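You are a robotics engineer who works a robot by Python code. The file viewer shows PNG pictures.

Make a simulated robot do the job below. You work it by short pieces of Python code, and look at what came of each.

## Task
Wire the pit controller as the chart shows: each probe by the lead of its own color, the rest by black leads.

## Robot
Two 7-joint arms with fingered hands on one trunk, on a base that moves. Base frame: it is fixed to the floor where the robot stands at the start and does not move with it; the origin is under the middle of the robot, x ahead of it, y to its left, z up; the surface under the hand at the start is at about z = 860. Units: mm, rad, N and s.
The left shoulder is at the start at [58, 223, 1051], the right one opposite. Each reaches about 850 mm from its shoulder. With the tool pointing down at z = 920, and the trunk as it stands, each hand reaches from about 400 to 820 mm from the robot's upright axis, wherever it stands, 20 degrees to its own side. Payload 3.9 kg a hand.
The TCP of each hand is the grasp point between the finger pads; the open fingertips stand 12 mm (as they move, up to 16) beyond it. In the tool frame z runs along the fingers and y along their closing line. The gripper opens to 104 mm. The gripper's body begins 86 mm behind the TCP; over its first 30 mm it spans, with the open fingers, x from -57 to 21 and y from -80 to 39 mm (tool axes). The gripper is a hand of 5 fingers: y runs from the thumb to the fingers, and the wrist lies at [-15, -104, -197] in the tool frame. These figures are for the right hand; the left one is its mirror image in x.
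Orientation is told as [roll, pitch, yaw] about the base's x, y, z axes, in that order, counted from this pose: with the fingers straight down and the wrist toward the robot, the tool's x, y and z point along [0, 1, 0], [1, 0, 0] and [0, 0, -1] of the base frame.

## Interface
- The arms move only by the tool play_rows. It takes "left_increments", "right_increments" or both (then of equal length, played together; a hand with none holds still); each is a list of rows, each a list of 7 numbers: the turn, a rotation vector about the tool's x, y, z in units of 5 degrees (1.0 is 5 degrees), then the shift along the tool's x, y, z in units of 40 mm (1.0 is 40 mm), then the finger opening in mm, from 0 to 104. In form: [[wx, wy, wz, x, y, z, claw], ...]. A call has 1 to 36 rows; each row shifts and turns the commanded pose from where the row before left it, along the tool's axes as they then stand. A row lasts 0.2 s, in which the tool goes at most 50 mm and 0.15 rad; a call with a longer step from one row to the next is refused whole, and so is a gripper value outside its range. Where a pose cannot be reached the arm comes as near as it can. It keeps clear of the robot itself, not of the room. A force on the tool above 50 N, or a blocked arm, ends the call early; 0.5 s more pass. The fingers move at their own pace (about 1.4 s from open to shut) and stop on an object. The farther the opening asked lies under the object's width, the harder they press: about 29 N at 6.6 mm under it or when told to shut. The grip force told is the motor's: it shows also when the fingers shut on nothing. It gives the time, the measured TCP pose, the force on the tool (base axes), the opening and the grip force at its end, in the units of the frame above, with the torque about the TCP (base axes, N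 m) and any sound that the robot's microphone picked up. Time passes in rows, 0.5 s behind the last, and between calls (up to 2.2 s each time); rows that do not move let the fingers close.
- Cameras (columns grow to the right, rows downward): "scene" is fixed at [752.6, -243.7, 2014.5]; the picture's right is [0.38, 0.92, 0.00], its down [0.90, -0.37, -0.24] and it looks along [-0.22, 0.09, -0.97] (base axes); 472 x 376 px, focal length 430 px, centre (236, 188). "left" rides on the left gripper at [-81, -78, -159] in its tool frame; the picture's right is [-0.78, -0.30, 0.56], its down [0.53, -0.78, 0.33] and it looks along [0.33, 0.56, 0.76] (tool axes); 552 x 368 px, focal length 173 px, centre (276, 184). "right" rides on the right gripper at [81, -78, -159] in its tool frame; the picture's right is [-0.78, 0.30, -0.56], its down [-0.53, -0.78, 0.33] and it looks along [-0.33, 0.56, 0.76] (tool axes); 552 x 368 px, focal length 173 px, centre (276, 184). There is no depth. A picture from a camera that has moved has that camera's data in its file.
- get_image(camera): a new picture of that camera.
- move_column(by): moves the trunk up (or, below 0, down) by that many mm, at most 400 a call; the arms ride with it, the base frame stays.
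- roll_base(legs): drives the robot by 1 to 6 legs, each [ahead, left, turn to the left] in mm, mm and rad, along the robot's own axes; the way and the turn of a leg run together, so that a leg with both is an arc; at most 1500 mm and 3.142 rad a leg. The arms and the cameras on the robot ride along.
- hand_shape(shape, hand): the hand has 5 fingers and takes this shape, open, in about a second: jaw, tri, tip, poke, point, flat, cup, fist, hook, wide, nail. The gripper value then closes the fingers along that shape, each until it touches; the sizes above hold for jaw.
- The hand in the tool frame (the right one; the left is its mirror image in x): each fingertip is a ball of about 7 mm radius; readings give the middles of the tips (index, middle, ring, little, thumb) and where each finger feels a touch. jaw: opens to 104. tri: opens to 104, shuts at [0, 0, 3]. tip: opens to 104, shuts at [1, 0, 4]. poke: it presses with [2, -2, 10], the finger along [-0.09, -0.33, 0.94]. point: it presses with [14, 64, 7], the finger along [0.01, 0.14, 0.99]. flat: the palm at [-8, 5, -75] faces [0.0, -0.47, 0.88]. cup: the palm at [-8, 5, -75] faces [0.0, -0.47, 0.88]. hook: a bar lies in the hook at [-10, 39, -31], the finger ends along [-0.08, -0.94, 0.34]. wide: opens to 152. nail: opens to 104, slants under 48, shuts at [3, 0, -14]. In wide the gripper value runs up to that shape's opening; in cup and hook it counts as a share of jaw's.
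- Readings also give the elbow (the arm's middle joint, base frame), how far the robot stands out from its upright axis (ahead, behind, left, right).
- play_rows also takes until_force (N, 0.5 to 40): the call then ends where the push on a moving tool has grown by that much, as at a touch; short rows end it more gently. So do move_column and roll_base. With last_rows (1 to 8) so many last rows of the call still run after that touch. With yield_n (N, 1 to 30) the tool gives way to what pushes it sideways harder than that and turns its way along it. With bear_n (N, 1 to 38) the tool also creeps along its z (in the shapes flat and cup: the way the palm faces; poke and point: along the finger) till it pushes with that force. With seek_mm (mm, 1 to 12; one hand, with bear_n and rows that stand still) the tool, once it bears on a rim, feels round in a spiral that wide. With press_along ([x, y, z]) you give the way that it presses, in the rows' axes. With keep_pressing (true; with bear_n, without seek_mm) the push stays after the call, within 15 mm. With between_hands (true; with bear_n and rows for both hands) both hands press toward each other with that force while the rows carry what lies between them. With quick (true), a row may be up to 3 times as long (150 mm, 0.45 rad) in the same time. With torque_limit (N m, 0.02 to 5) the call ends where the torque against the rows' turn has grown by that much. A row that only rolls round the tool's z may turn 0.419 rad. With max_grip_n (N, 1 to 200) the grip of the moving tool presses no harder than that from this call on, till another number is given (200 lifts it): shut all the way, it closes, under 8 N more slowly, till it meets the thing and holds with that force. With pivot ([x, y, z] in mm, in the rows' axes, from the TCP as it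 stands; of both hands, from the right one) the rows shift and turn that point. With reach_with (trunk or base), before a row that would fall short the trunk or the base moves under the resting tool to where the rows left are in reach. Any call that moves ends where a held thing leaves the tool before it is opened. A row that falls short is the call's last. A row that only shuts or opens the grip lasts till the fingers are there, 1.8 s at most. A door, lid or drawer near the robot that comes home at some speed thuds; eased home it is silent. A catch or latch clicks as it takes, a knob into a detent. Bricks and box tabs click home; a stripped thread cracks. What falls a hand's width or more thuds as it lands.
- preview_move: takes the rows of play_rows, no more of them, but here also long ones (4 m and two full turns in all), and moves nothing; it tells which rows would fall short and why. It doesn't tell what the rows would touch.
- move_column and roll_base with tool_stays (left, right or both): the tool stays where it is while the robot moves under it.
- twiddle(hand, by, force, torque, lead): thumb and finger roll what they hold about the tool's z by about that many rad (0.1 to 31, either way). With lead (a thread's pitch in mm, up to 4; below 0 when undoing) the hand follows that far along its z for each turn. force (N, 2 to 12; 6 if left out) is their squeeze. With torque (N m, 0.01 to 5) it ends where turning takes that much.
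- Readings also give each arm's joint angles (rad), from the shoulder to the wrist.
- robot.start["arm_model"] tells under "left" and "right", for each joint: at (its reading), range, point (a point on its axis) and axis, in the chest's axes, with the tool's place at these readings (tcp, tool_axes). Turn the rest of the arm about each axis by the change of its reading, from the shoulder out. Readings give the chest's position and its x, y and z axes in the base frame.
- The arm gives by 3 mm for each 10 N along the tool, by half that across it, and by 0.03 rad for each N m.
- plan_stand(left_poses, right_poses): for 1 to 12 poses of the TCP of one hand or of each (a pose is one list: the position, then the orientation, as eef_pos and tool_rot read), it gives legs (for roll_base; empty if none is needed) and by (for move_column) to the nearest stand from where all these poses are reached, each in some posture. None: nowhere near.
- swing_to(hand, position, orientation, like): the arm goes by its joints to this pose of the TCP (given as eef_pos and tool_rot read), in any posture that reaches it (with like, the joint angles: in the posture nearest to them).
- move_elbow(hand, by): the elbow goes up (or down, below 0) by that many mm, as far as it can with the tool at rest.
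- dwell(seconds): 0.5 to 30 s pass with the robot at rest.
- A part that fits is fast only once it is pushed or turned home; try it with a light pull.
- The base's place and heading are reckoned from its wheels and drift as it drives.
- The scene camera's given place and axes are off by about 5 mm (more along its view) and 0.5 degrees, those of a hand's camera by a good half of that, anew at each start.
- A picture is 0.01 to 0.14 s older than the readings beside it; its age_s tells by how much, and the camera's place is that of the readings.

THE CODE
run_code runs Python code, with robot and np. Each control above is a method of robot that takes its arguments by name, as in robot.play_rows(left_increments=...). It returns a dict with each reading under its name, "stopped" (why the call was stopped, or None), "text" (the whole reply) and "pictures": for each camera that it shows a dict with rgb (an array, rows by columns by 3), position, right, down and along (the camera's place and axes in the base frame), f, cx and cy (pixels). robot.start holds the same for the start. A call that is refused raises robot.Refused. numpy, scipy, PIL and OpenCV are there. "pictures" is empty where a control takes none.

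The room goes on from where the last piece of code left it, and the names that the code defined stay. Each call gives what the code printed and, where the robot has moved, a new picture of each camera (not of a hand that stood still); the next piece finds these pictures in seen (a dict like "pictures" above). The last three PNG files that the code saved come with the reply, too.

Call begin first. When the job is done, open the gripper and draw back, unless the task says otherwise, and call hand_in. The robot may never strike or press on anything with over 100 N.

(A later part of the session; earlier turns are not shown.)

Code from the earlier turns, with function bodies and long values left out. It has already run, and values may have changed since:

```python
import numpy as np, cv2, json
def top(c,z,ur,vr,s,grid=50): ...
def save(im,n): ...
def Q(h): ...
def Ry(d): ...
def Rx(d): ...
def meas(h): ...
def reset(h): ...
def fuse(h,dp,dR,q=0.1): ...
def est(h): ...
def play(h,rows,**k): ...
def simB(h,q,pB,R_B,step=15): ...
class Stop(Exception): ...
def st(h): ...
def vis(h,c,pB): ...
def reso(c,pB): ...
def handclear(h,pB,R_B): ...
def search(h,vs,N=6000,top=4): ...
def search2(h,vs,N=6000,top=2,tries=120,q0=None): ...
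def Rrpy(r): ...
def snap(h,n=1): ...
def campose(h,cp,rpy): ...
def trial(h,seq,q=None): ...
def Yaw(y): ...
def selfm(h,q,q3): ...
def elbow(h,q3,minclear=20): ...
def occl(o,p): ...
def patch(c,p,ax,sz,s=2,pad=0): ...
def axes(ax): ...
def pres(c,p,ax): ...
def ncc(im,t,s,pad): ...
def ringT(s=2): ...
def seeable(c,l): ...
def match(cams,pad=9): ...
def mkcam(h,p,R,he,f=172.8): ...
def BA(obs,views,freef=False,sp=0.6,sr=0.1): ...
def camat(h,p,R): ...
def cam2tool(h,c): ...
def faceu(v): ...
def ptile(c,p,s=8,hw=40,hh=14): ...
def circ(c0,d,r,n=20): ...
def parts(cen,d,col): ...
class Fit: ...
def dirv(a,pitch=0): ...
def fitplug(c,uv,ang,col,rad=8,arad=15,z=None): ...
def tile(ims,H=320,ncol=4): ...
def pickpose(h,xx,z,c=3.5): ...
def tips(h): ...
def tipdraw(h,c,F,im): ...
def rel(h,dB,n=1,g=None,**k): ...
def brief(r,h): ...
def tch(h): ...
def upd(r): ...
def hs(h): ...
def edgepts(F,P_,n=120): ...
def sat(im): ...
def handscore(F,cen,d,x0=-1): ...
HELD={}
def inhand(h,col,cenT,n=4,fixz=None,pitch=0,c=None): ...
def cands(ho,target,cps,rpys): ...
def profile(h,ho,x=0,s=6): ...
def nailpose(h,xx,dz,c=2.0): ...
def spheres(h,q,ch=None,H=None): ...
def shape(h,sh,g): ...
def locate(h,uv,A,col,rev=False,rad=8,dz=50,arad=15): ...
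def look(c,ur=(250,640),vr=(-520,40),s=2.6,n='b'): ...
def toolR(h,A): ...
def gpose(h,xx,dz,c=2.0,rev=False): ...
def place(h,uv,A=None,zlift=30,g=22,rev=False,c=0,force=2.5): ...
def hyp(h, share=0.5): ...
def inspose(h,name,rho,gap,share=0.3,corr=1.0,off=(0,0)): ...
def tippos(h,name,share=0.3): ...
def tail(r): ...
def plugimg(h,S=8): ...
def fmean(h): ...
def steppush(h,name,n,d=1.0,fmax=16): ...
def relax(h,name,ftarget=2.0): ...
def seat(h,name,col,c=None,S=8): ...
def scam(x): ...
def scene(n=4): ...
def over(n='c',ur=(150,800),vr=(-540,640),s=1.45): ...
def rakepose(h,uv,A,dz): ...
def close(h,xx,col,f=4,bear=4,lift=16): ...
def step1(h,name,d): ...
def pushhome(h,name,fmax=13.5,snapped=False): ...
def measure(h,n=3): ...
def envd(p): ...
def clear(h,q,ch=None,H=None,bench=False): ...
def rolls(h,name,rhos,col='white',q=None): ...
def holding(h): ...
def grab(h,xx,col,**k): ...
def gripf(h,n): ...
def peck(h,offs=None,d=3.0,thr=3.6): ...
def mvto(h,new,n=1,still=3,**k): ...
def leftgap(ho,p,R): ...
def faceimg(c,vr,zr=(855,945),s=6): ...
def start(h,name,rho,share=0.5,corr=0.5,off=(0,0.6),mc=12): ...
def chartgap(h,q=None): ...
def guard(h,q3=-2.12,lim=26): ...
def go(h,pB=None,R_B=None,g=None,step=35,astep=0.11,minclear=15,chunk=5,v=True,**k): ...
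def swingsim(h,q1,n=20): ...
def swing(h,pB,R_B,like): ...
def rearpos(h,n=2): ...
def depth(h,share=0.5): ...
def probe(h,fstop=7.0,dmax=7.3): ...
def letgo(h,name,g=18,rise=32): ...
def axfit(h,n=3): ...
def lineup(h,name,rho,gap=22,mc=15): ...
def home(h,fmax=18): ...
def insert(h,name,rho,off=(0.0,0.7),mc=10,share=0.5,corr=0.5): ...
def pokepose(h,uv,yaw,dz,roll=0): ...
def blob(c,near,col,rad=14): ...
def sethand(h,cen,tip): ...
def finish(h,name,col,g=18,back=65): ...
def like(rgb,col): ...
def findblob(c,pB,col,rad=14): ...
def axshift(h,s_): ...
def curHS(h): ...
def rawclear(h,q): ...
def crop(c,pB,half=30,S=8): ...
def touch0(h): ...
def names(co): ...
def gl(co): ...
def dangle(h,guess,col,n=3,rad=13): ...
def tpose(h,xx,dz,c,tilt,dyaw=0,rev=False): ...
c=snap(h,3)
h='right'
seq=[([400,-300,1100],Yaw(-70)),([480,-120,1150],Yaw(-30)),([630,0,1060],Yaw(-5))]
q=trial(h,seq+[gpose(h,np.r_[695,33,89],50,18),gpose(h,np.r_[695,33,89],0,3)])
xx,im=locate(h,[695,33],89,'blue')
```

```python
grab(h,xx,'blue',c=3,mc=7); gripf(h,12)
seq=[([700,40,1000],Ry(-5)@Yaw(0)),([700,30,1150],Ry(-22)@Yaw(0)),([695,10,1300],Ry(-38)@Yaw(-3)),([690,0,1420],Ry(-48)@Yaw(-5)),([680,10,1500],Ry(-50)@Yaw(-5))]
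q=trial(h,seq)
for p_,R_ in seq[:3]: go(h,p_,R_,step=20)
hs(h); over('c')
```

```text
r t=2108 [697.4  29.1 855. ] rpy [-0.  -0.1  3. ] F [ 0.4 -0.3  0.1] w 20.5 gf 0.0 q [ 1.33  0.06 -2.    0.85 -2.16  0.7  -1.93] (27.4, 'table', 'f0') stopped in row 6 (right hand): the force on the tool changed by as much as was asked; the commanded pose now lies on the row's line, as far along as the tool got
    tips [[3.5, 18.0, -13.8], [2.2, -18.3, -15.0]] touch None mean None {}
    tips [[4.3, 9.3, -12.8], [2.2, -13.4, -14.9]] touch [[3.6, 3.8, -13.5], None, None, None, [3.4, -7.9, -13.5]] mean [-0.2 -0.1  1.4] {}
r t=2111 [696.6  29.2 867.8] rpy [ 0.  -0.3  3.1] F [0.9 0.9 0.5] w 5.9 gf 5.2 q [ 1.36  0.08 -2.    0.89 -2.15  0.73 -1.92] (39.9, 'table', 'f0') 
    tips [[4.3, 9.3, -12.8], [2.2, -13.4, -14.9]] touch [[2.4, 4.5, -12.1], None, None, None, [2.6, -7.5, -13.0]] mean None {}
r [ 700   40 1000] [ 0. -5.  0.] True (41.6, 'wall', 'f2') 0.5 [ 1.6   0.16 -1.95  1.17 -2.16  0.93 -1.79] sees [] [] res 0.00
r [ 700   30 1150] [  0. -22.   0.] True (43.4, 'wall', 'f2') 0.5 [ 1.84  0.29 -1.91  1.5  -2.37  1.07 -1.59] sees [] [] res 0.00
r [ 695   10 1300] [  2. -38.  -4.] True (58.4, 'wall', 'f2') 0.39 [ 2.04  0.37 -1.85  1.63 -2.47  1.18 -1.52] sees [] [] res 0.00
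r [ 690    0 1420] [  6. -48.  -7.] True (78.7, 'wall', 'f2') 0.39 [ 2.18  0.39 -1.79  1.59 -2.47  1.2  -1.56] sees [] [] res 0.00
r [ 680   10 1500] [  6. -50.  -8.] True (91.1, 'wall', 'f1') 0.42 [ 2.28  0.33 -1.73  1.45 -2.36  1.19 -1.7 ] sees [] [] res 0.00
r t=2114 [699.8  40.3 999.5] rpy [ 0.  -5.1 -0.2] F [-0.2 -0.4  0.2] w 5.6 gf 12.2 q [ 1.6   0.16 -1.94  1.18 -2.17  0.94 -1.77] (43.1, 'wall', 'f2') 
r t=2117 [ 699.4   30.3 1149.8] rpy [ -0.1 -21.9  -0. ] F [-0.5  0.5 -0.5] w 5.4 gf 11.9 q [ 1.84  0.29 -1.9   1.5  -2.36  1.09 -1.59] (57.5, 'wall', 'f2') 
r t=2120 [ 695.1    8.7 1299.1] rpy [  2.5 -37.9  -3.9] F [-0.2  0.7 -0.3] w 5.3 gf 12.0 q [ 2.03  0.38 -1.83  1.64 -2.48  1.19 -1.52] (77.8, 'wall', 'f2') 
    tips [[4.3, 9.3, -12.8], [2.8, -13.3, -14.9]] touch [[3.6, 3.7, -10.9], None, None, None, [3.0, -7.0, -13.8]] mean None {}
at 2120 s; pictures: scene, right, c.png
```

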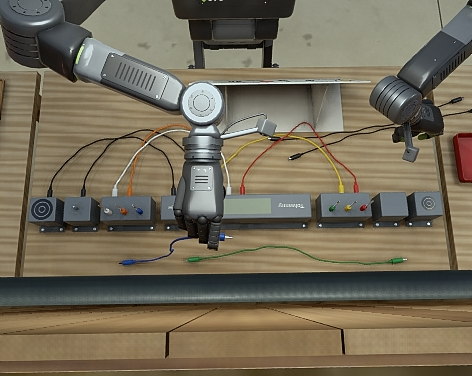

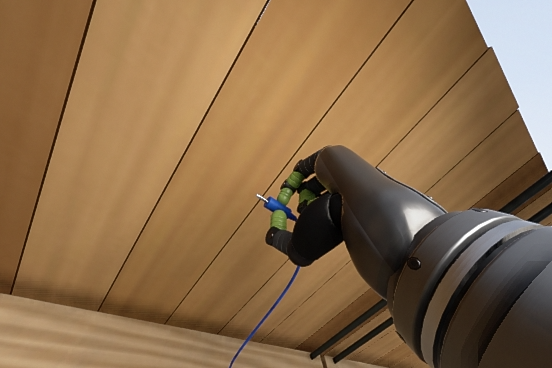

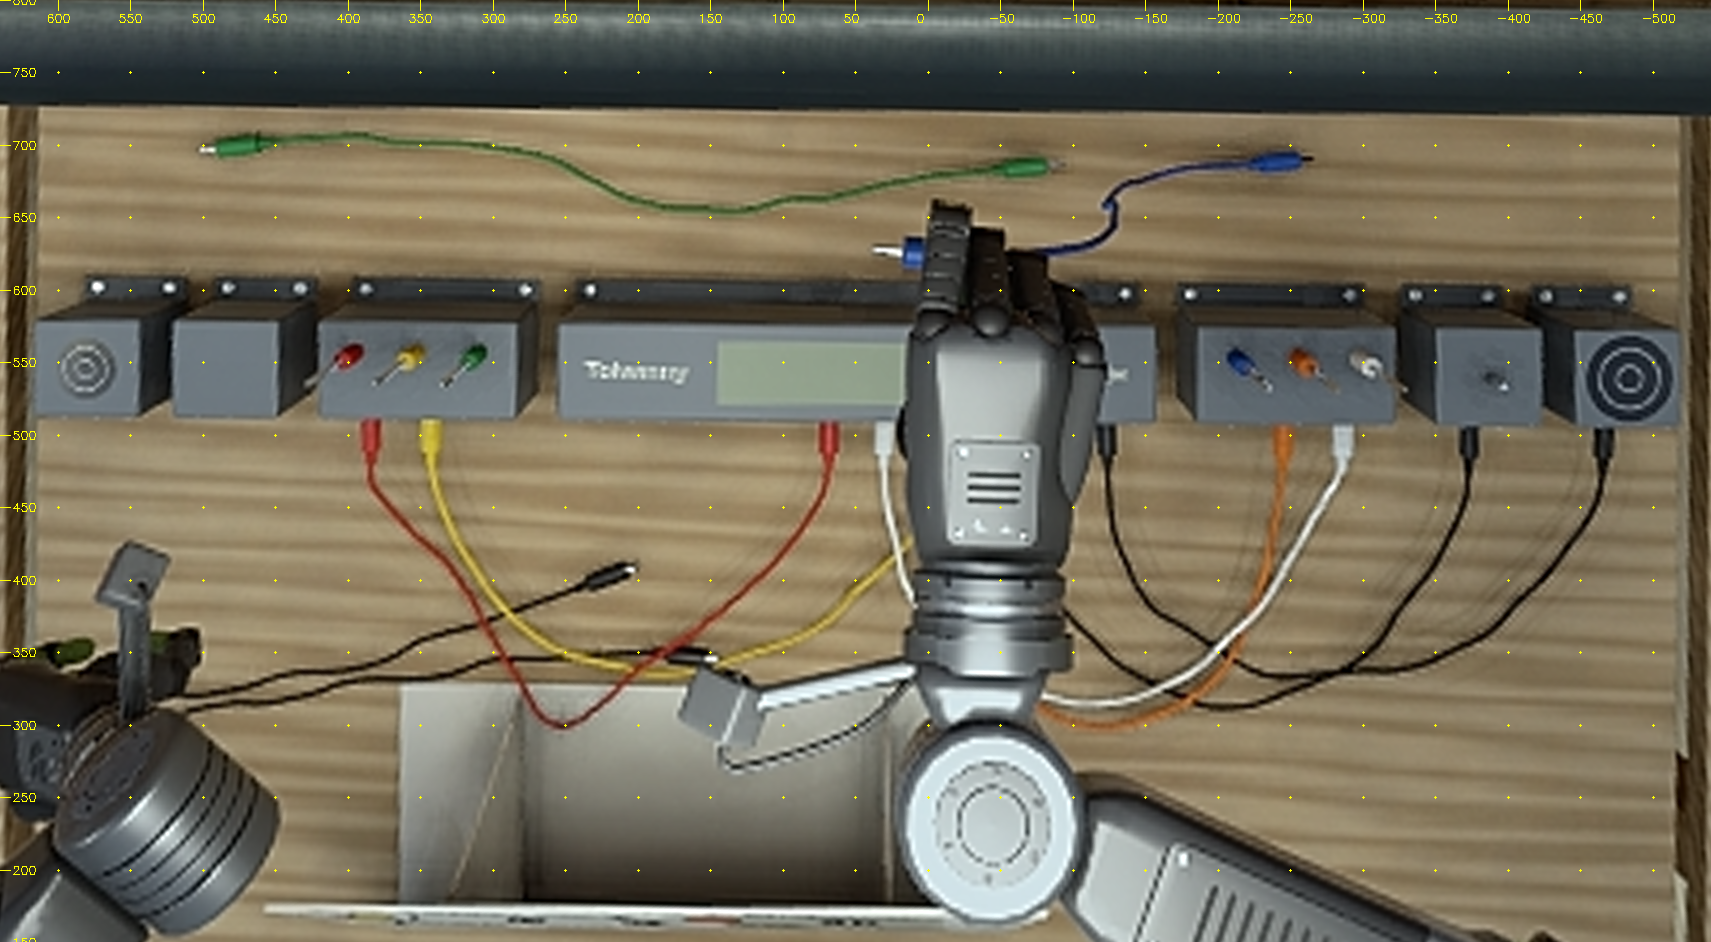

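```python
seq=[([695,-95,1345],Ry(-42)@Yaw(-5)),([695,-110,1400],Ry(-46)@Yaw(-5)),([690,-100,1500],Ry(-50)@Yaw(-5)),([680,80,1500],Ry(-48)@Yaw(-5)),([480,160,1500],Ry(-25)@Yaw(-5))]
q=trial(h,seq)
for p_,R_ in seq[:3]: go(h,p_,R_,step=14)
c=scene(1); im0=c['rgb'].copy()
for p_,R_ in seq[3:]: go(h,p_,R_,step=16,chunk=20)
hs(h); upd(robot.dwell(seconds=4))
m=dangle(h,[465,105,990],'blue',n=4)
```

```text
r [ 695  -95 1345] [  4. -42.  -7.] True (78.1, 'wall', 'f2') 0.36 [ 2.1   0.64 -1.84  1.73 -2.5   1.09 -1.61] sees [] [] res 0.00
r [ 695 -110 1400] [  5. -46.  -7.] True (81.1, 'wall', 'f1') 0.37 [ 2.17  0.67 -1.81  1.7  -2.48  1.06 -1.67] sees [] [] res 0.00
r [ 690 -100 1500] [  6. -50.  -8.] True (83.7, 'wall', 'f1') 0.41 [ 2.29  0.59 -1.76  1.54 -2.35  1.04 -1.81] sees [] [] res 0.00
r [ 680   80 1500] [  6. -48.  -7.] True (90.6, 'wall', 'f1') 0.52 [ 2.28  0.12 -1.72  1.26 -2.3   1.22 -1.72] sees [] [] res 0.00
r [ 480  160 1500] [  2. -25.  -6.] True (119.2, 'wall', 'f1') 0.32 [ 2.49 -0.05 -1.45  1.28 -1.77  1.69 -1.76] sees [461] [-459] res 0.15
r t=2123 [ 695.2  -95.2 1344.6] rpy [  4.5 -41.7  -6.7] F [-1.2 -0.3  0. ] w 5.3 gf 11.4 q [ 2.12  0.64 -1.85  1.73 -2.49  1.09 -1.61] (80.8, 'wall', 'f2') 
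r t=2124 [ 695.1 -109.3 1400.6] rpy [  5.1 -45.9  -7.1] F [0.9 0.2 0.6] w 5.3 gf 12.2 q [ 2.17  0.67 -1.81  1.7  -2.48  1.06 -1.67] (84.6, 'wall', 'f1') 
r t=2128 [ 689.9 -100.3 1499.9] rpy [  5.9 -49.8  -7.8] F [0.5 0.1 0.5] w 5.4 gf 11.8 q [ 2.3   0.59 -1.76  1.54 -2.34  1.05 -1.81] (91.7, 'wall', 'f1') 
r t=2131 [ 679.4   80.2 1500.8] rpy [  5.5 -47.9  -7.3] F [-0.   0.3  0.2] w 5.3 gf 12.1 q [ 2.28  0.12 -1.71  1.27 -2.3   1.22 -1.72] (102.1, 'wall', 'f1') 
r t=2134 [ 480.8  160.1 1499.4] rpy [  2.3 -24.9  -5.4] F [ 0.4 -0.  -0.5] w 5.3 gf 11.8 q [ 2.54 -0.04 -1.51  1.29 -1.71  1.64 -1.75] (241.9, 'chart', 'upper') 
    tips [[4.1, 9.7, -12.8], [2.0, -11.6, -14.6]] touch [[2.0, 3.2, -10.7], None, None, None, [1.8, -6.3, -12.8]] mean None {}
   [ 467.   95. 1010.] [2.2 2.2]
   [ 467.   87. 1011.] [1.9 1.9]
   [ 468.   81. 1006.] [1.4 1.4]
   [ 469.   81. 1008.] [0.6 0.6]
at 2139 s; pictures: scene, right, a.png
```

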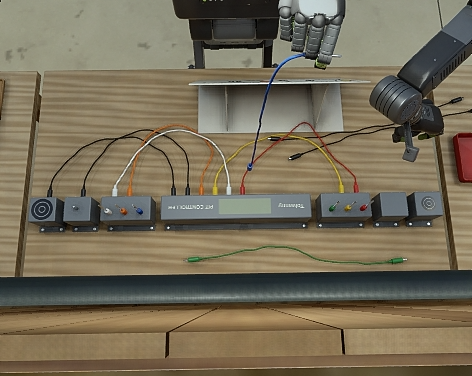

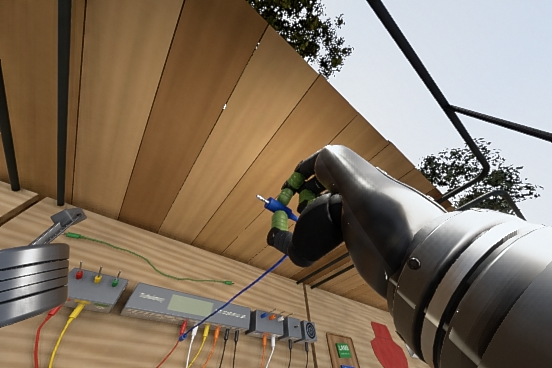

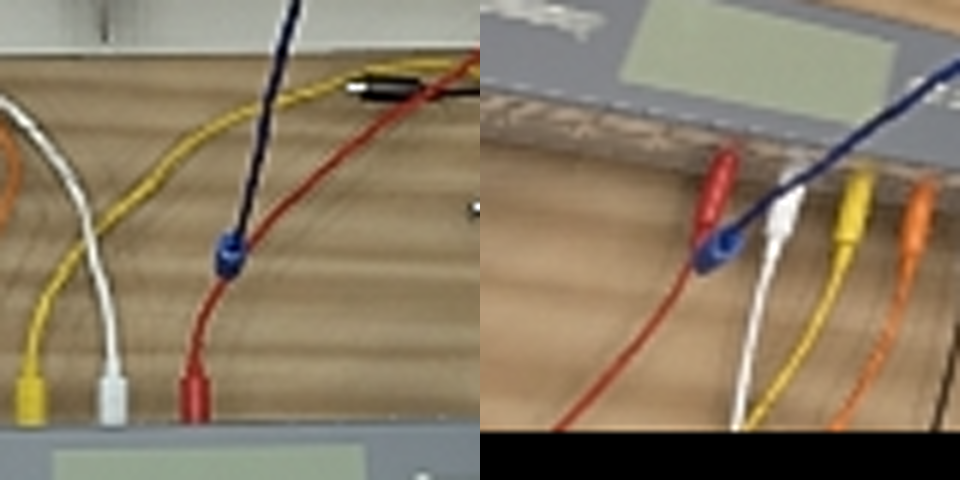

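```python
seq=[([470,278,1440],Ry(-25)@Yaw(0)),([470,278,1380],Ry(-22)@Yaw(0)),([470,208,1348],Ry(-18)@Yaw(0)),([472,90,1272],Ry(-8)@Yaw(-10)),([465,-100,1150],Yaw(-35)),([445,-190,1040],Yaw(-60))]
q=trial(h,seq)
```

```text
r [ 470  278 1440] [  0. -25.   0.] True (233.2, 'chart', 'upper') 0.04 [ 2.49 -0.36 -1.54  1.05 -1.75  1.56 -1.73] sees [553] [-459] res 0.17
r [ 470  278 1380] [  0. -22.   0.] True (228.1, 'chart', 'upper') 0.05 [ 2.41 -0.34 -1.58  1.2  -1.76  1.55 -1.6 ] sees [553] [-459] res 0.18
r [ 470  208 1348] [  0. -18.   0.] True (228.7, 'chart', 'upper') 0.12 [ 2.36 -0.12 -1.6   1.52 -1.74  1.55 -1.5 ] sees [553] [-459] res 0.17
r [ 472   90 1272] [  1.  -8. -10.] True (186.5, 'chart', 'f14') 0.33 [ 2.25  0.18 -1.68  1.85 -1.68  1.58 -1.32] sees [374] [-459] res 0.14
r [ 465 -100 1150] [  0.   0. -35.] True (123.5, 'chart', 'f14') 0.33 [ 2.12  0.61 -1.93  2.19 -1.77  1.62 -1.03] sees [142] [-240] res 0.14
r [ 445 -190 1040] [  0.   0. -60.] True (77.0, 'chart', 'wrist') 0.28 [ 1.93  0.74 -2.15  2.23 -1.95  1.67 -0.62] sees [-8] [-459] res 0.20
at 2139 s; pictures: none, as the robot has not moved
```

```python
Rh=Rx(14)@Ry(-22)@Yaw(0)
q=trial(h,[([470,268,1440],Rh),([470,268,1380],Rh)])
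go(h,[470,268,1440],Rh,step=12,chunk=20); upd(robot.dwell(seconds=3))
m=dangle(h,[457,205,940],'blue',n=4); print(m)
```

```text
r [ 470  268 1440] [ 15. -21.  -6.] True (233.7, 'chart', 'upper') 0.19 [ 2.43 -0.21 -1.5   1.24 -1.76  1.49 -1.49] sees [553] [-459] res 0.13
r [ 470  268 1380] [ 15. -21.  -6.] True (229.3, 'chart', 'upper') 0.2 [ 2.37 -0.2  -1.56  1.41 -1.82  1.46 -1.32] sees [553] [-366] res 0.14
r t=2143 [ 469.8  266.9 1439.3] rpy [ 15.2 -21.2  -5.8] F [ 0.4 -0.5  0.9] w 5.3 gf 12.4 q [ 2.44 -0.21 -1.49  1.25 -1.75  1.5  -1.48] (234.1, 'chart', 'upper') 
   [462. 199. 945.] [2.5 2.5]
   [462. 194. 941.] [0.2 0.2]
   [462. 193. 939.] [0.9 0.9]
   [461. 197. 935.] [1.9 1.9]
[461.75 195.72 939.84]
at 2147 s; pictures: scene, right, a.png
```

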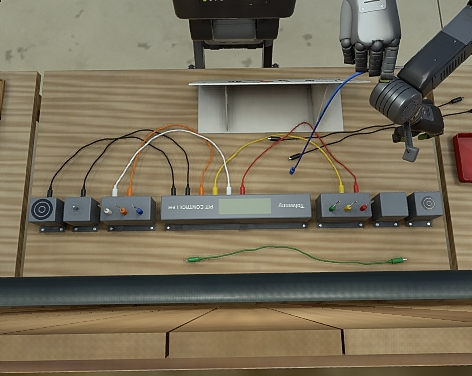

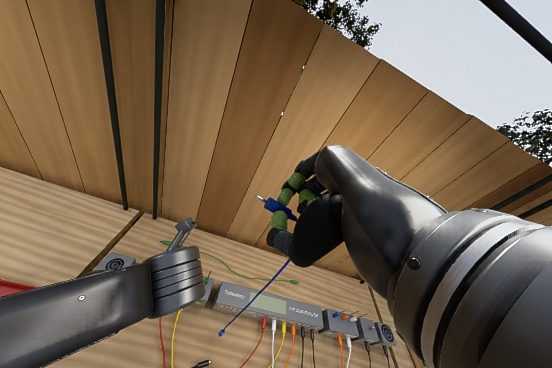

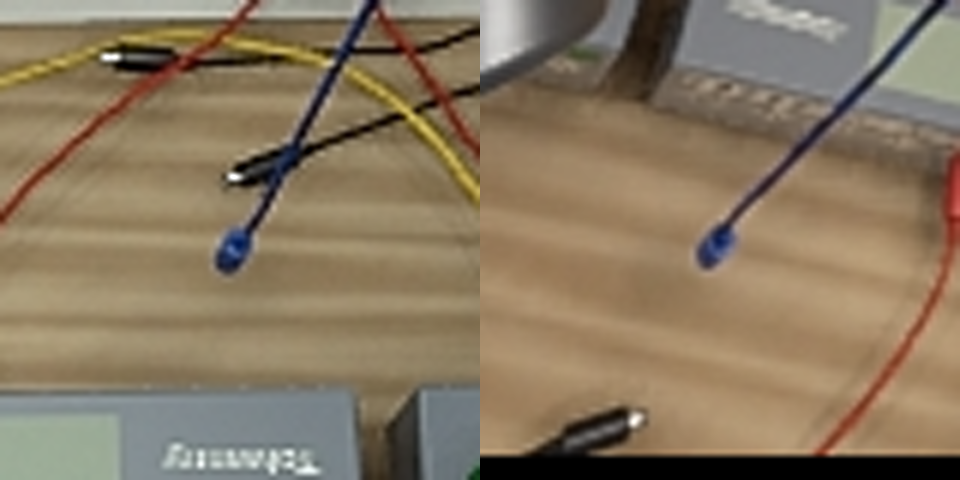

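```python
reset('left'); go('left',[440,510,1050],Yaw(100),v=False)
reset(h); pa,Ra=est(h)
go(h,pa+[-6,6,-50],Ra,step=8,v=False)
go(h,pa+[-6,-64,-84],Ra,step=14,v=False)
c=scene(1); im1=crop(c,[455,180,875],36,6)
go(h,[468,95,1268],Ry(-8)@Yaw(-10),step=20,v=False)
c=scene(1); im2=crop(c,[455,180,875],36,6)
go(h,[465,-80,1140],Yaw(-35),step=22,v=False)
c=scene(1); im3=crop(c,[455,180,875],36,6)
go(h,[450,-185,1030],Yaw(-62),step=22)
save(np.hstack([im1,im2,im3]),'a'); over('c'); hs(h)
```

```text
r t=2165 [ 450.3 -184.4 1030.2] rpy [  0.1  -0.  -62. ] F [ 0.7 -0.1 -0.5] w 5.3 gf 11.9 q [ 1.94  0.68 -2.18  2.2  -1.92  1.64 -0.56] (71.3, 'chart', 'wrist') 
    tips [[4.1, 9.7, -12.8], [2.7, -12.4, -15.2]] touch [[1.6, 4.8, -10.5], None, None, None, [1.9, -8.2, -12.3]] mean None {}
at 2165 s; pictures: scene, right, left, a.png, c.png
```

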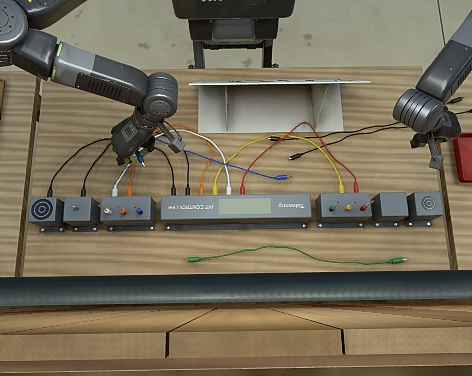

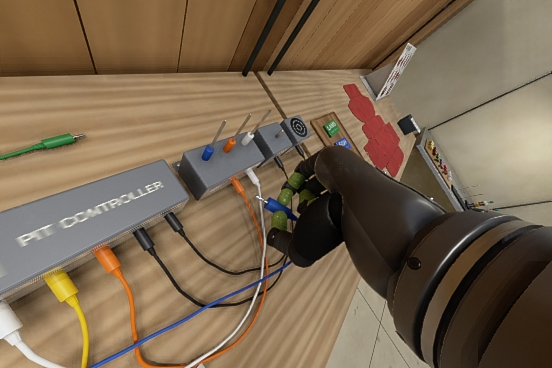

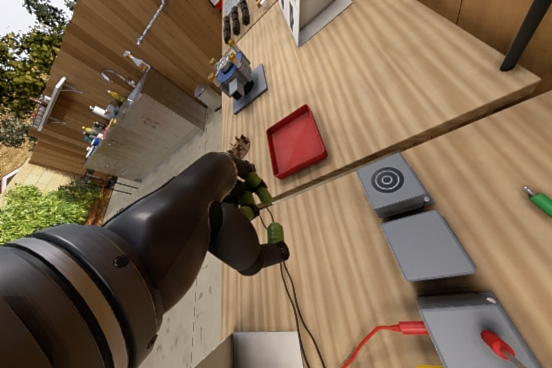

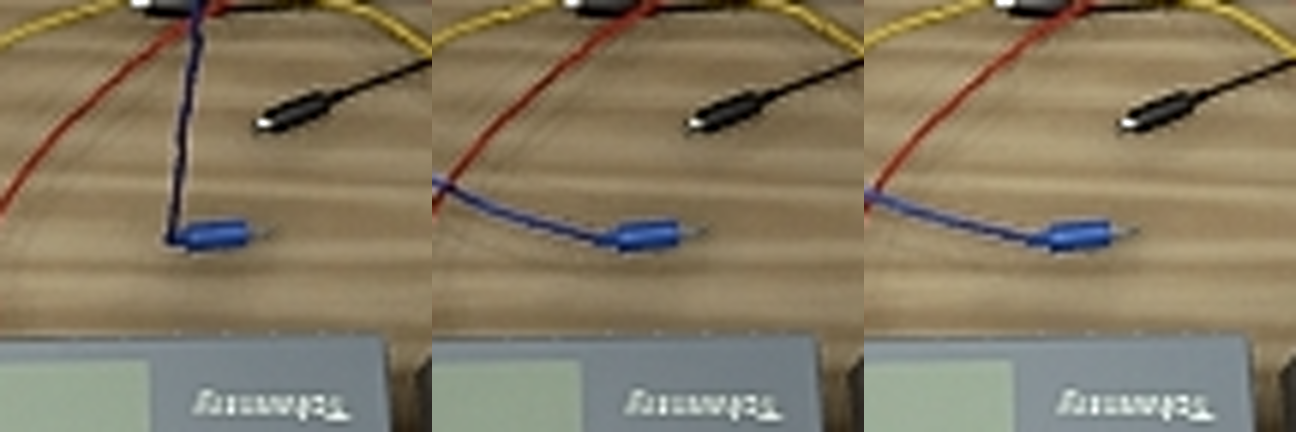

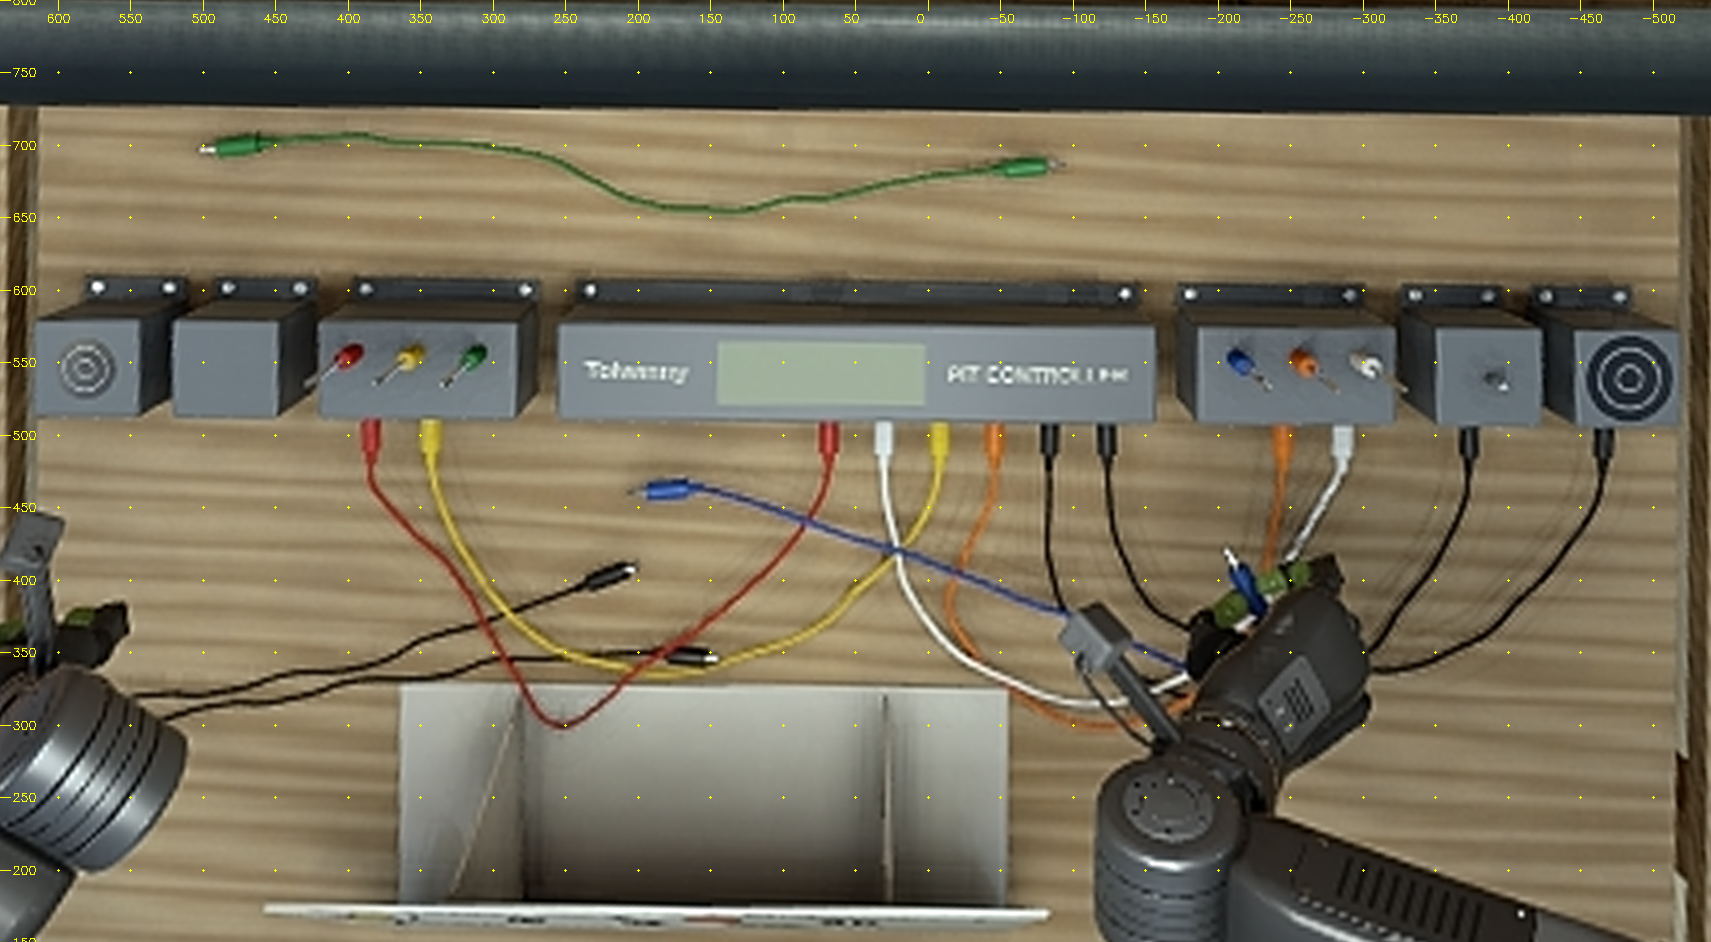

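```python
h='left'; reset(h)
seq=[([435,400,1070],Yaw(130)),([430,230,1050],Yaw(165))]
q=trial(h,seq+[gpose(h,np.r_[462,178,92],50,18),gpose(h,np.r_[462,178,92],0,3)])
for p_,R_ in seq: go(h,p_,R_,v=False)
xx,im=locate(h,[462,178],92,'blue'); save(im,'a'); st(h)
print(simB(h,Q(h),*gpose(h,xx,0,3))[1:])
```

```text
l [ 435  400 1070] [  0.   0. 130.] True (61.2, 'chart', 'f9') 0.1 [ 1.97  0.87 -2.15  1.83 -1.39  1.9  -0.01] sees [553] [291] res 0.05
l [ 430  230 1050] [  0.   0. 165.] True (58.8, 'chart', 'f9') 0.12 [ 1.82  0.52 -2.03  1.63 -0.93  1.72  0.72] sees [461] [67] res 0.01
l [463. 157. 904.] [   0.    0. -178.] True (30.0, 'dev', 'f15') 0.33 [ 1.49  0.28 -2.07  1.22 -0.93  1.48  0.81] sees [291] [-44] res 0.10
l [462. 172. 854.] [   0.    0. -178.] True (10.5, 'probe', 'cam') 0.47 [ 1.4   0.26 -2.1   1.13 -0.97  1.44  0.73] sees [291] [67] res 0.22
  plug [462.6 177.5  95.3] score 0.66
l t=2170 [461.2 157.4 903.3] rpy [  -0.     0.  -178.2] F [ 0.1 -0.3 -0.5] w 21.5 gf 0.1 q [ 1.51  0.29 -2.08  1.25 -0.93  1.46  0.81] (33.4, 'dev', 'f15') 
(True, (10.4, 'probe', 'cam'), 0.4633212692728037)
at 2170 s; pictures: scene, left, a.png
```

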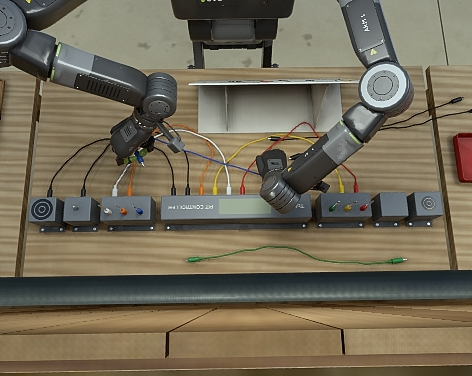

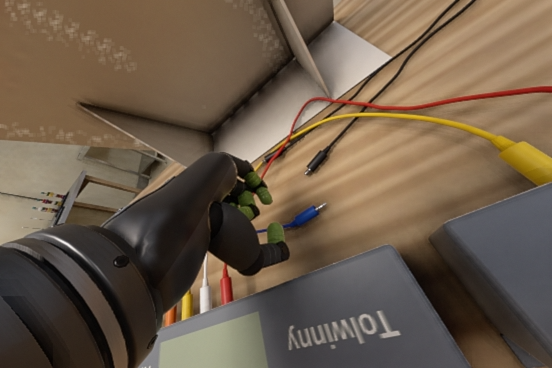

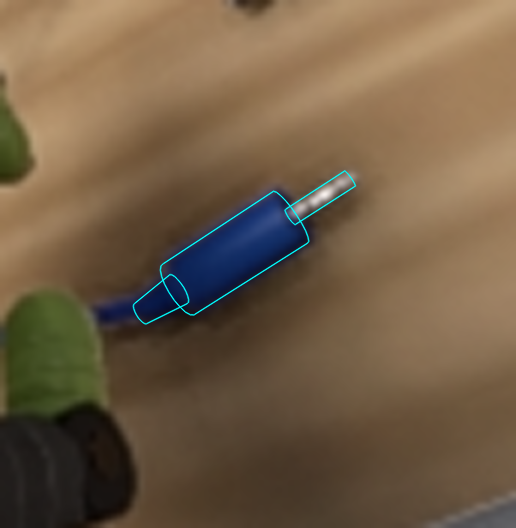

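```python
grab(h,xx,'blue',c=3,mc=7); gripf(h,12)
go(h,[445,150,900],Yaw(178),step=15,minclear=8); go(h,[440,150,950],Yaw(135),step=20)
hs(h)
h='right'; reset(h); rolls(h,'blue',[-14,-20,-26])
go(h,[450,-190,960],Yaw(-85),step=20); measure(h); save(axfit(h),'a'); over('c')
```

```text
l t=2174 [464.5 174.6 854.9] rpy [  -0.1   -0.1 -174.8] F [ 0.7 -1.1 -0.3] w 21.6 gf 0.1 q [ 1.41  0.29 -2.1   1.15 -0.95  1.41  0.77] (8.9, 'probe', 'cam') stopped in row 6 (left hand): the force on the tool changed by as much as was asked; the commanded pose now lies on the row's line, as far along as the tool got
    tips [[-2.4, 18.9, -12.9], [-2.5, -19.2, -15.2]] touch None mean None {}
    tips [[-3.6, 8.5, -12.9], [-2.8, -12.9, -16.2]] touch [[-4.9, 6.2, -12.0], None, None, None, [-2.7, -6.8, -15.9]] mean [-0.1  0.1  1.8] {}
l t=2177 [464.7 174.  866.5] rpy [  -0.1   -0.  -174.7] F [-0.1  0.4 -0.2] w 6.2 gf 4.9 q [ 1.43  0.3  -2.09  1.18 -0.95  1.42  0.79] (8.3, 'probe', 'cam') 
    tips [[-4.5, 9.9, -13.3], [-3.2, -14.0, -14.7]] touch [[-4.4, 4.7, -12.1], None, None, None, [-3.3, -7.4, -14.0]] mean None {}
l t=2180 [445.1 149.9 900. ] rpy [  0.1   0.  178. ] F [-0.3  0.2 -0.3] w 4.5 gf 12.4 q [ 1.5   0.28 -2.08  1.32 -0.96  1.45  0.82] (45.0, 'dev', 'f16') 
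l t=2183 [439.2 150.2 949.9] rpy [  0.    0.1 135. ] F [-0.7 -0.9 -1.4] w 4.7 gf 11.3 q [ 1.64  0.18 -2.09  1.5  -1.18  1.65  0.43] (76.8, 'dev', 'f14') 
    tips [[-5.1, 7.8, -13.2], [-3.2, -14.0, -14.7]] touch [[-1.1, 3.3, -10.1], None, None, None, [-2.0, -8.3, -11.4]] mean None {}
  blue -14 True (17.1, 'dev', 'f2') 0.26 [ 1.52  0.32 -2.26  1.51 -1.86  1.72 -0.27] {'table': 30, 'probe': 37, 'chart': 113, 'plug': 5}
  blue -20 True (17.4, 'dev', 'f2') 0.19 [ 1.49  0.25 -2.29  1.45 -1.86  1.79 -0.26] {'table': 27, 'probe': 35, 'chart': 109, 'plug': 8}
  blue -26 True (14.1, 'dev', 'f17') 0.12 [ 1.46  0.19 -2.32  1.38 -1.86  1.86 -0.26] {'table': 24, 'probe': 35, 'chart': 101, 'plug': 11}
r t=2184 [ 450.  -190.7  961.4] rpy [ -0.1   0.  -85. ] F [ 0.5 -0.2 -0.2] w 5.3 gf 12.3 q [ 1.74  0.59 -2.18  1.99 -1.82  1.67 -0.24] (63.0, 'chart', 'wrist') 
  inhand [  4.04  -1.9  -13.7 ] yaw -4.6 tip [ 31.95  -4.13 -13.7 ] score 1.57
  inhand [  4.    -1.92 -13.7 ] yaw -4.4 tip [ 31.92  -4.06 -13.7 ] score 1.59
  inhand [  3.99  -1.93 -13.7 ] yaw -4.5 tip [ 31.91  -4.11 -13.7 ] score 1.58
  touch [[0.6, 3.9, -10.0], [2.1, -7.8, -11.6]] tips [[4.1, 9.7, -12.8], [2.7, -12.4, -15.2]] za -13.1 zb -12.1 -> [  3.3  -1.2 -12.5]
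  axial shift 0.25 cen [  3.6  -1.2 -12.5] tip [ 31.5  -3.4 -12.5]
at 2187 s; pictures: scene, right, left, a.png, c.png
```

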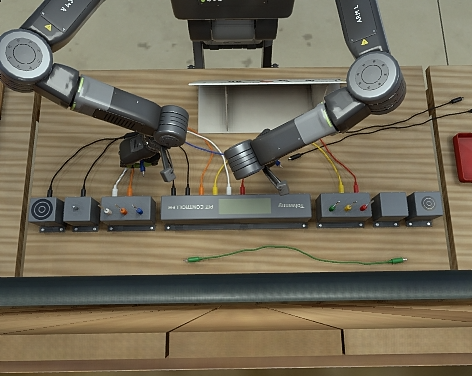

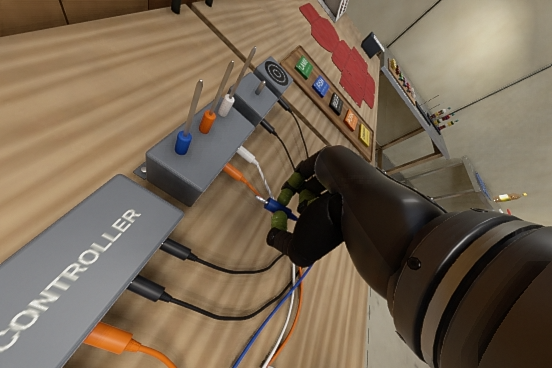

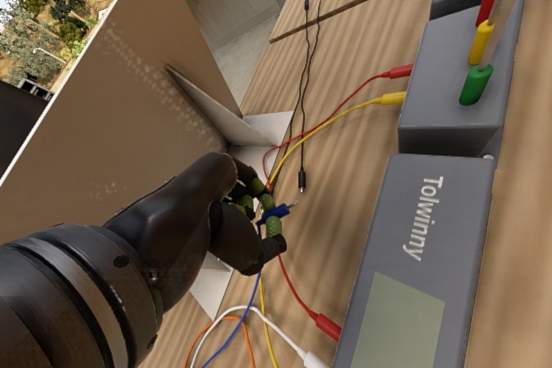

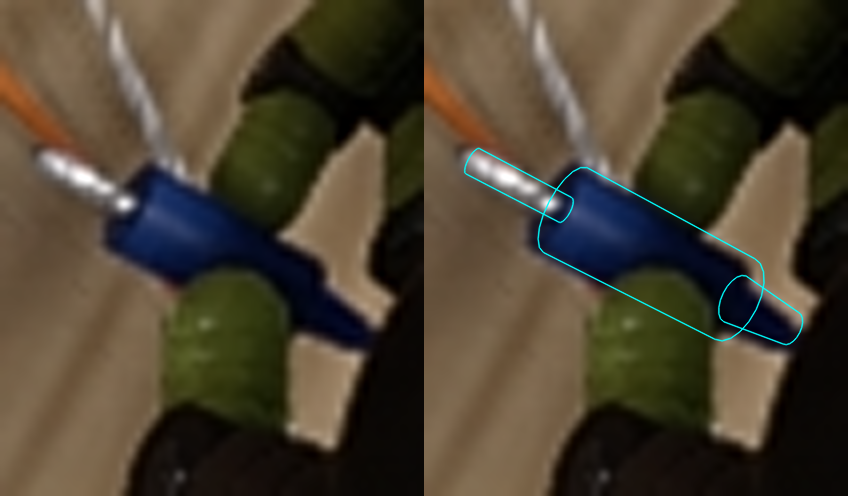

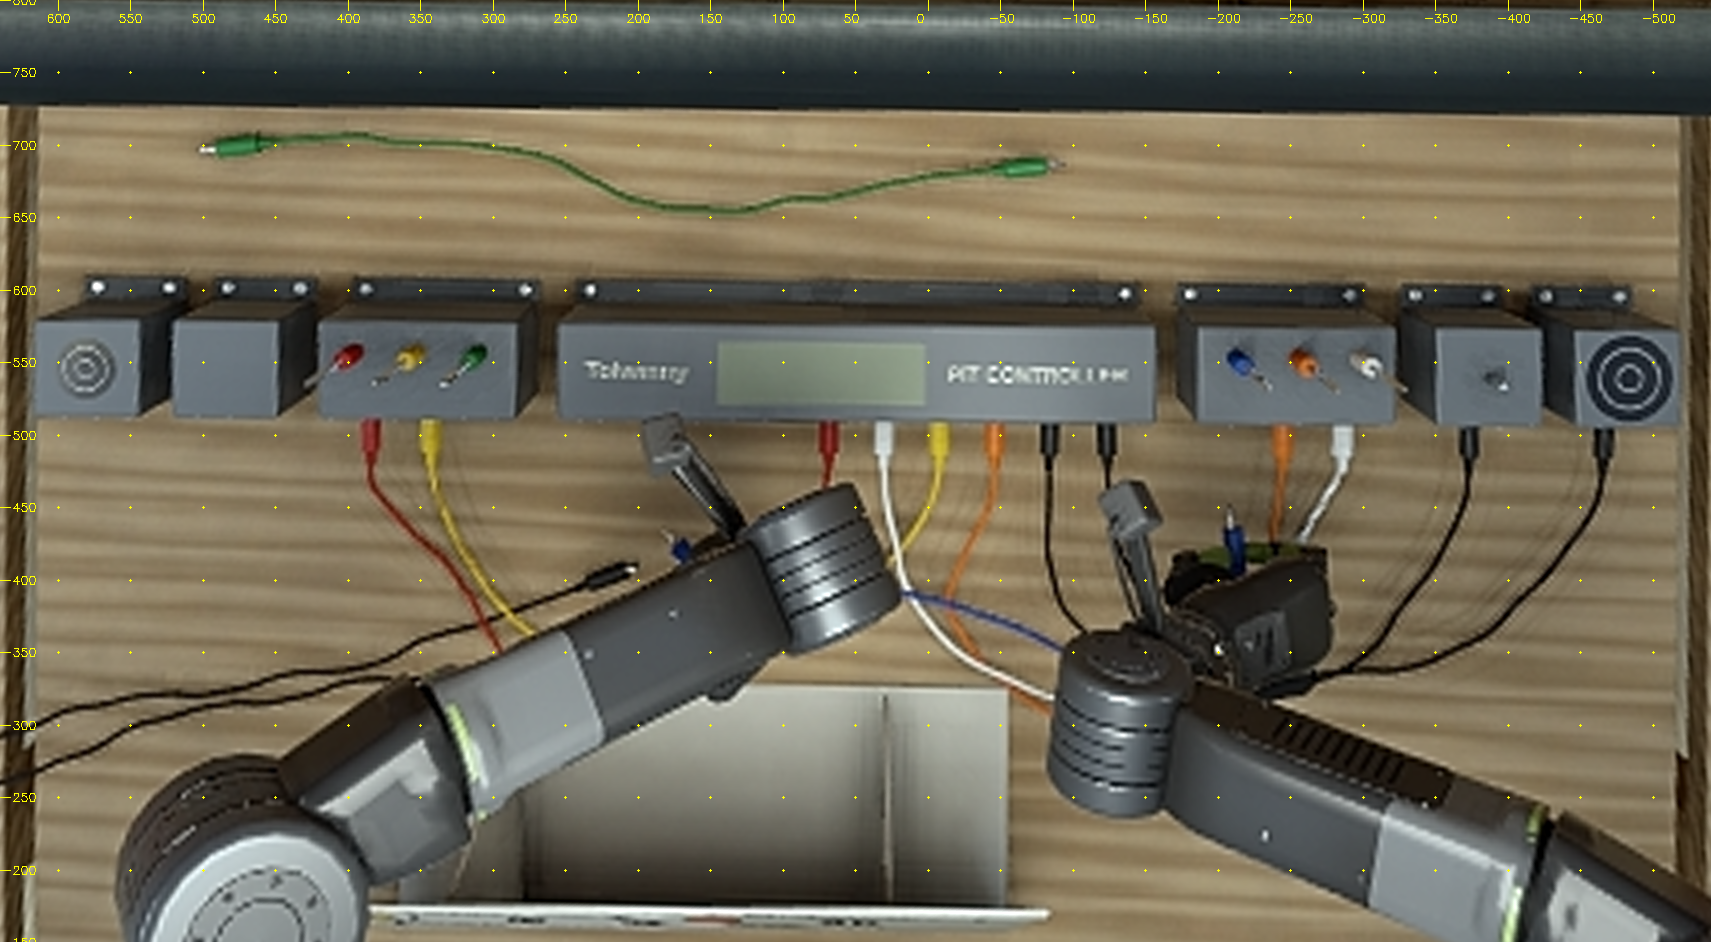

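```python
def reseat(h,uv,A,g=11,lift=14):
    col=HELD[h]['col']; go(h,*gpose(h,np.r_[uv,A],8,3),step=18,v=False,minclear=8)
    gripf(h,5); rel(h,[0,0,-11],n=7,until_force=2.5); st(h); hs(h)
    play(h,[[0,0,0,0,0,0,0]]*4,bear_n=3.5); hs(h)
    if g: 
        play(h,[[0,0,0,0,0,0,g]]*2,bear_n=3); hs(h)
        play(h,[[0,0,0,0,0,0,0]]*2,max_grip_n=5,bear_n=3); hs(h)
    st(h); rel(h,[0,0,lift],n=2); hs(h)
    if not holding(h): HELD.pop(h,None); raise Stop('not holding')
    HELD[h]['cen'][2]=-14.2; gripf(h,12); hs(h)
h='left'; reset(h)
go(h,[445,152,910],Yaw(175),step=18,v=False)
reseat(h,[450,158],85,g=0)
measure(h); save(axfit(h),'a')
```

```text
l t=2193 [450.4 153.2 857.3] rpy [ -0.    0.  175.2] F [0.2 0.1 0.3] w 5.8 gf 4.9 q [ 1.41  0.23 -2.09  1.19 -1.02  1.45  0.73] (24.7, 'dev', 'f20') stopped in row 7 (left hand): the force on the tool changed by as much as was asked; the commanded pose now lies on the row's line, as far along as the tool got
    tips [[-4.2, 8.3, -13.6], [-2.5, -14.3, -14.0]] touch [[-0.3, 2.8, -9.7], None, None, None, [-2.6, -8.6, -12.8]] mean None {}
    tips [[-3.8, 8.7, -13.4], [-2.7, -13.3, -14.1]] touch [[-3.2, 2.8, -11.0], None, None, None, [-3.5, -8.4, -12.0]] mean [-0.1 -0.2  1.2] {}
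l t=2195 [450.9 152.  856.1] rpy [ -0.    0.1 175.1] F [ 0.3 -0.8  1.1] w 4.7 gf 4.9 q [ 1.41  0.23 -2.09  1.19 -1.02  1.45  0.73] (23.9, 'dev', 'f20') 
    tips [[-3.8, 8.7, -13.4], [-2.7, -13.3, -14.1]] touch [[-2.7, 3.6, -11.1], None, None, None, [-2.3, -7.9, -11.8]] mean None {}
    tips [[-6.2, 6.5, -14.2], [-2.7, -13.3, -14.1]] touch [[-5.3, 3.5, -11.3], None, None, None, [-4.5, -8.4, -10.3]] mean [ 0.1 -0.3 -0.5] {}
  inhand [ -6.62  -4.05 -14.2 ] yaw -7.0 tip [-34.4   -7.47 -14.2 ] score 1.38
  inhand [ -6.58  -4.35 -14.2 ] yaw -5.5 tip [-34.45  -7.04 -14.2 ] score 1.28
  inhand [ -7.02  -4.34 -14.2 ] yaw -6.2 tip [-34.85  -7.34 -14.2 ] score 1.32
  touch [[-3.9, 2.8, -11.3], [-3.7, -7.9, -10.4]] tips [[-5.2, 6.8, -13.3], [-2.6, -12.8, -14.5]] za -11.0 zb -12.1 -> [ -5.4  -3.  -11.8]
  axial shift 0.25 cen [ -5.7  -3.  -11.8] tip [-33.5  -6.  -11.8]
at 2198 s; pictures: scene, left, a.png
```

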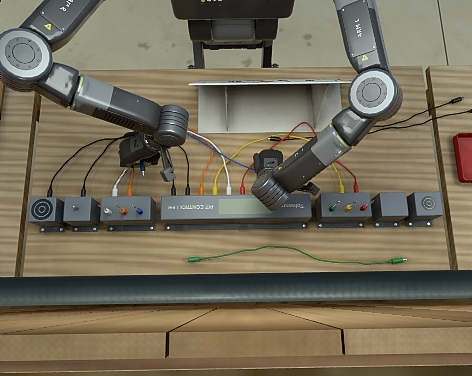

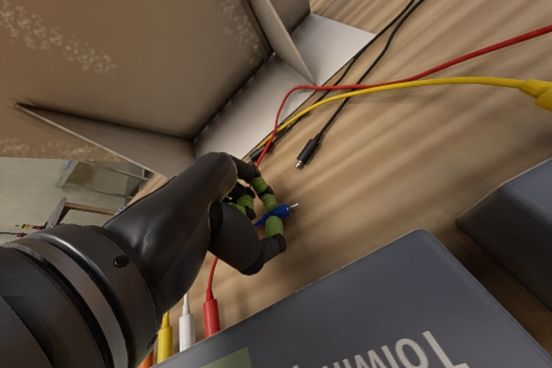

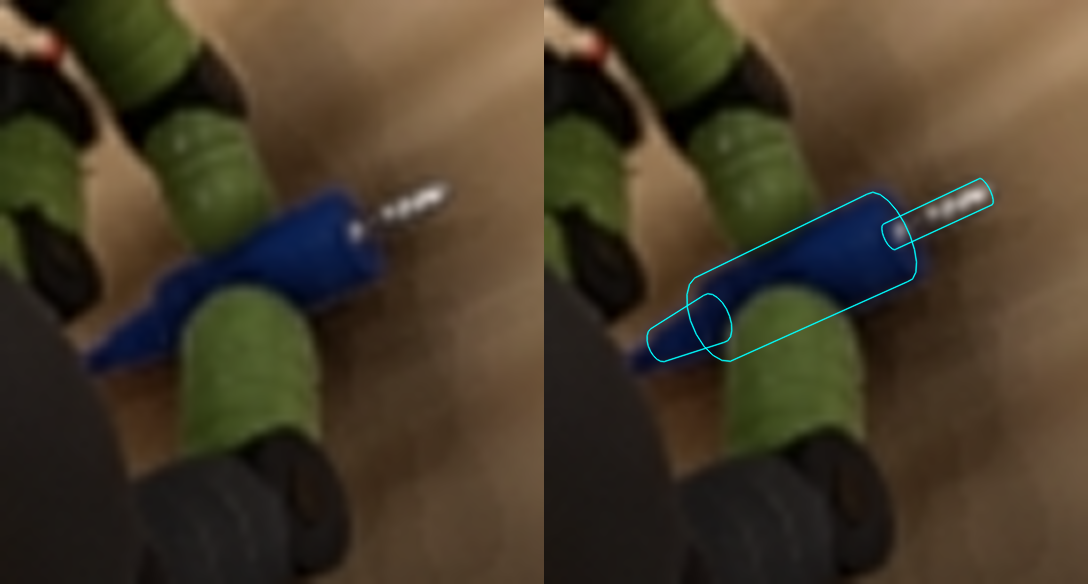

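```python
reseat(h,[450,158],85,g=15)
HELD[h]['cen']=np.array([-6,-2,-14.2]); HELD[h]['d']=np.array([-1.,0,0])
measure(h); save(axfit(h),'a')
```

```text
l t=2202 [449.6 152.8 858.1] rpy [ -0.1   0.1 174.7] F [-0.4 -0.5  0. ] w 5.3 gf 4.7 q [ 1.42  0.23 -2.09  1.2  -1.02  1.45  0.73] (26.1, 'dev', 'f20') stopped in row 5 (left hand): the force on the tool changed by as much as was asked; the commanded pose now lies on the row's line, as far along as the tool got
    tips [[-3.3, 8.1, -12.5], [-3.3, -13.1, -14.7]] touch [[-3.5, 3.3, -11.7], None, None, None, [-4.3, -6.4, -10.5]] mean None {}
    tips [[-3.3, 8.1, -12.5], [-3.3, -13.1, -14.7]] touch [[-3.4, 4.1, -11.0], None, None, None, [-2.0, -6.7, -11.0]] mean [ 0.2 -0.2  1.1] {}
    tips [[-2.4, 15.1, -12.4], [-2.9, -15.5, -14.9]] touch None mean [-0.1 -0.2  0.5] {}
    tips [[-3.0, 10.3, -13.9], [-3.3, -13.1, -15.8]] touch [[-4.1, 8.9, -11.8], None, None, None, [-3.3, -7.0, -16.0]] mean [-0.4  0.9  3.1] {}
l t=2207 [449.2 153.1 852.5] rpy [ -0.2  -0.  174.6] F [-0.1  1.4  1.7] w 8.9 gf 4.9 q [ 1.4   0.23 -2.09  1.18 -1.02  1.45  0.72] (22.0, 'dev', 'f20') 
    tips [[-3.0, 10.3, -13.9], [-3.3, -13.1, -15.8]] touch [[-4.2, 6.0, -16.3], None, None, None, [-3.9, -7.8, -16.0]] mean None {}
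    tips [[-3.8, 9.6, -13.8], [-2.3, -11.2, -16.0]] touch [[-4.7, 5.3, -15.5], None, None, None, [-3.6, -6.6, -17.1]] mean [-0.2 -0.   0. ] {}
  inhand [ -5.39   1.6  -14.2 ] yaw -14.5 tip [-32.49  -5.43 -14.2 ] score 1.45
  inhand [ -5.37   1.52 -14.2 ] yaw -14.2 tip [-32.52  -5.33 -14.2 ] score 1.42
  inhand [ -5.38   1.64 -14.2 ] yaw -14.5 tip [-32.49  -5.38 -14.2 ] score 1.42
  touch [[-4.0, 4.6, -15.8], [-4.0, -5.9, -17.0]] tips [[-3.8, 9.6, -13.8], [-2.3, -11.2, -16.0]] za -18.1 zb -15.7 -> [ -6.7   0.3 -16.6]
  axial shift 0.5 cen [ -7.2   0.1 -16.6] tip [-34.3  -6.8 -16.6]
at 2210 s; pictures: scene, left, a.png
```

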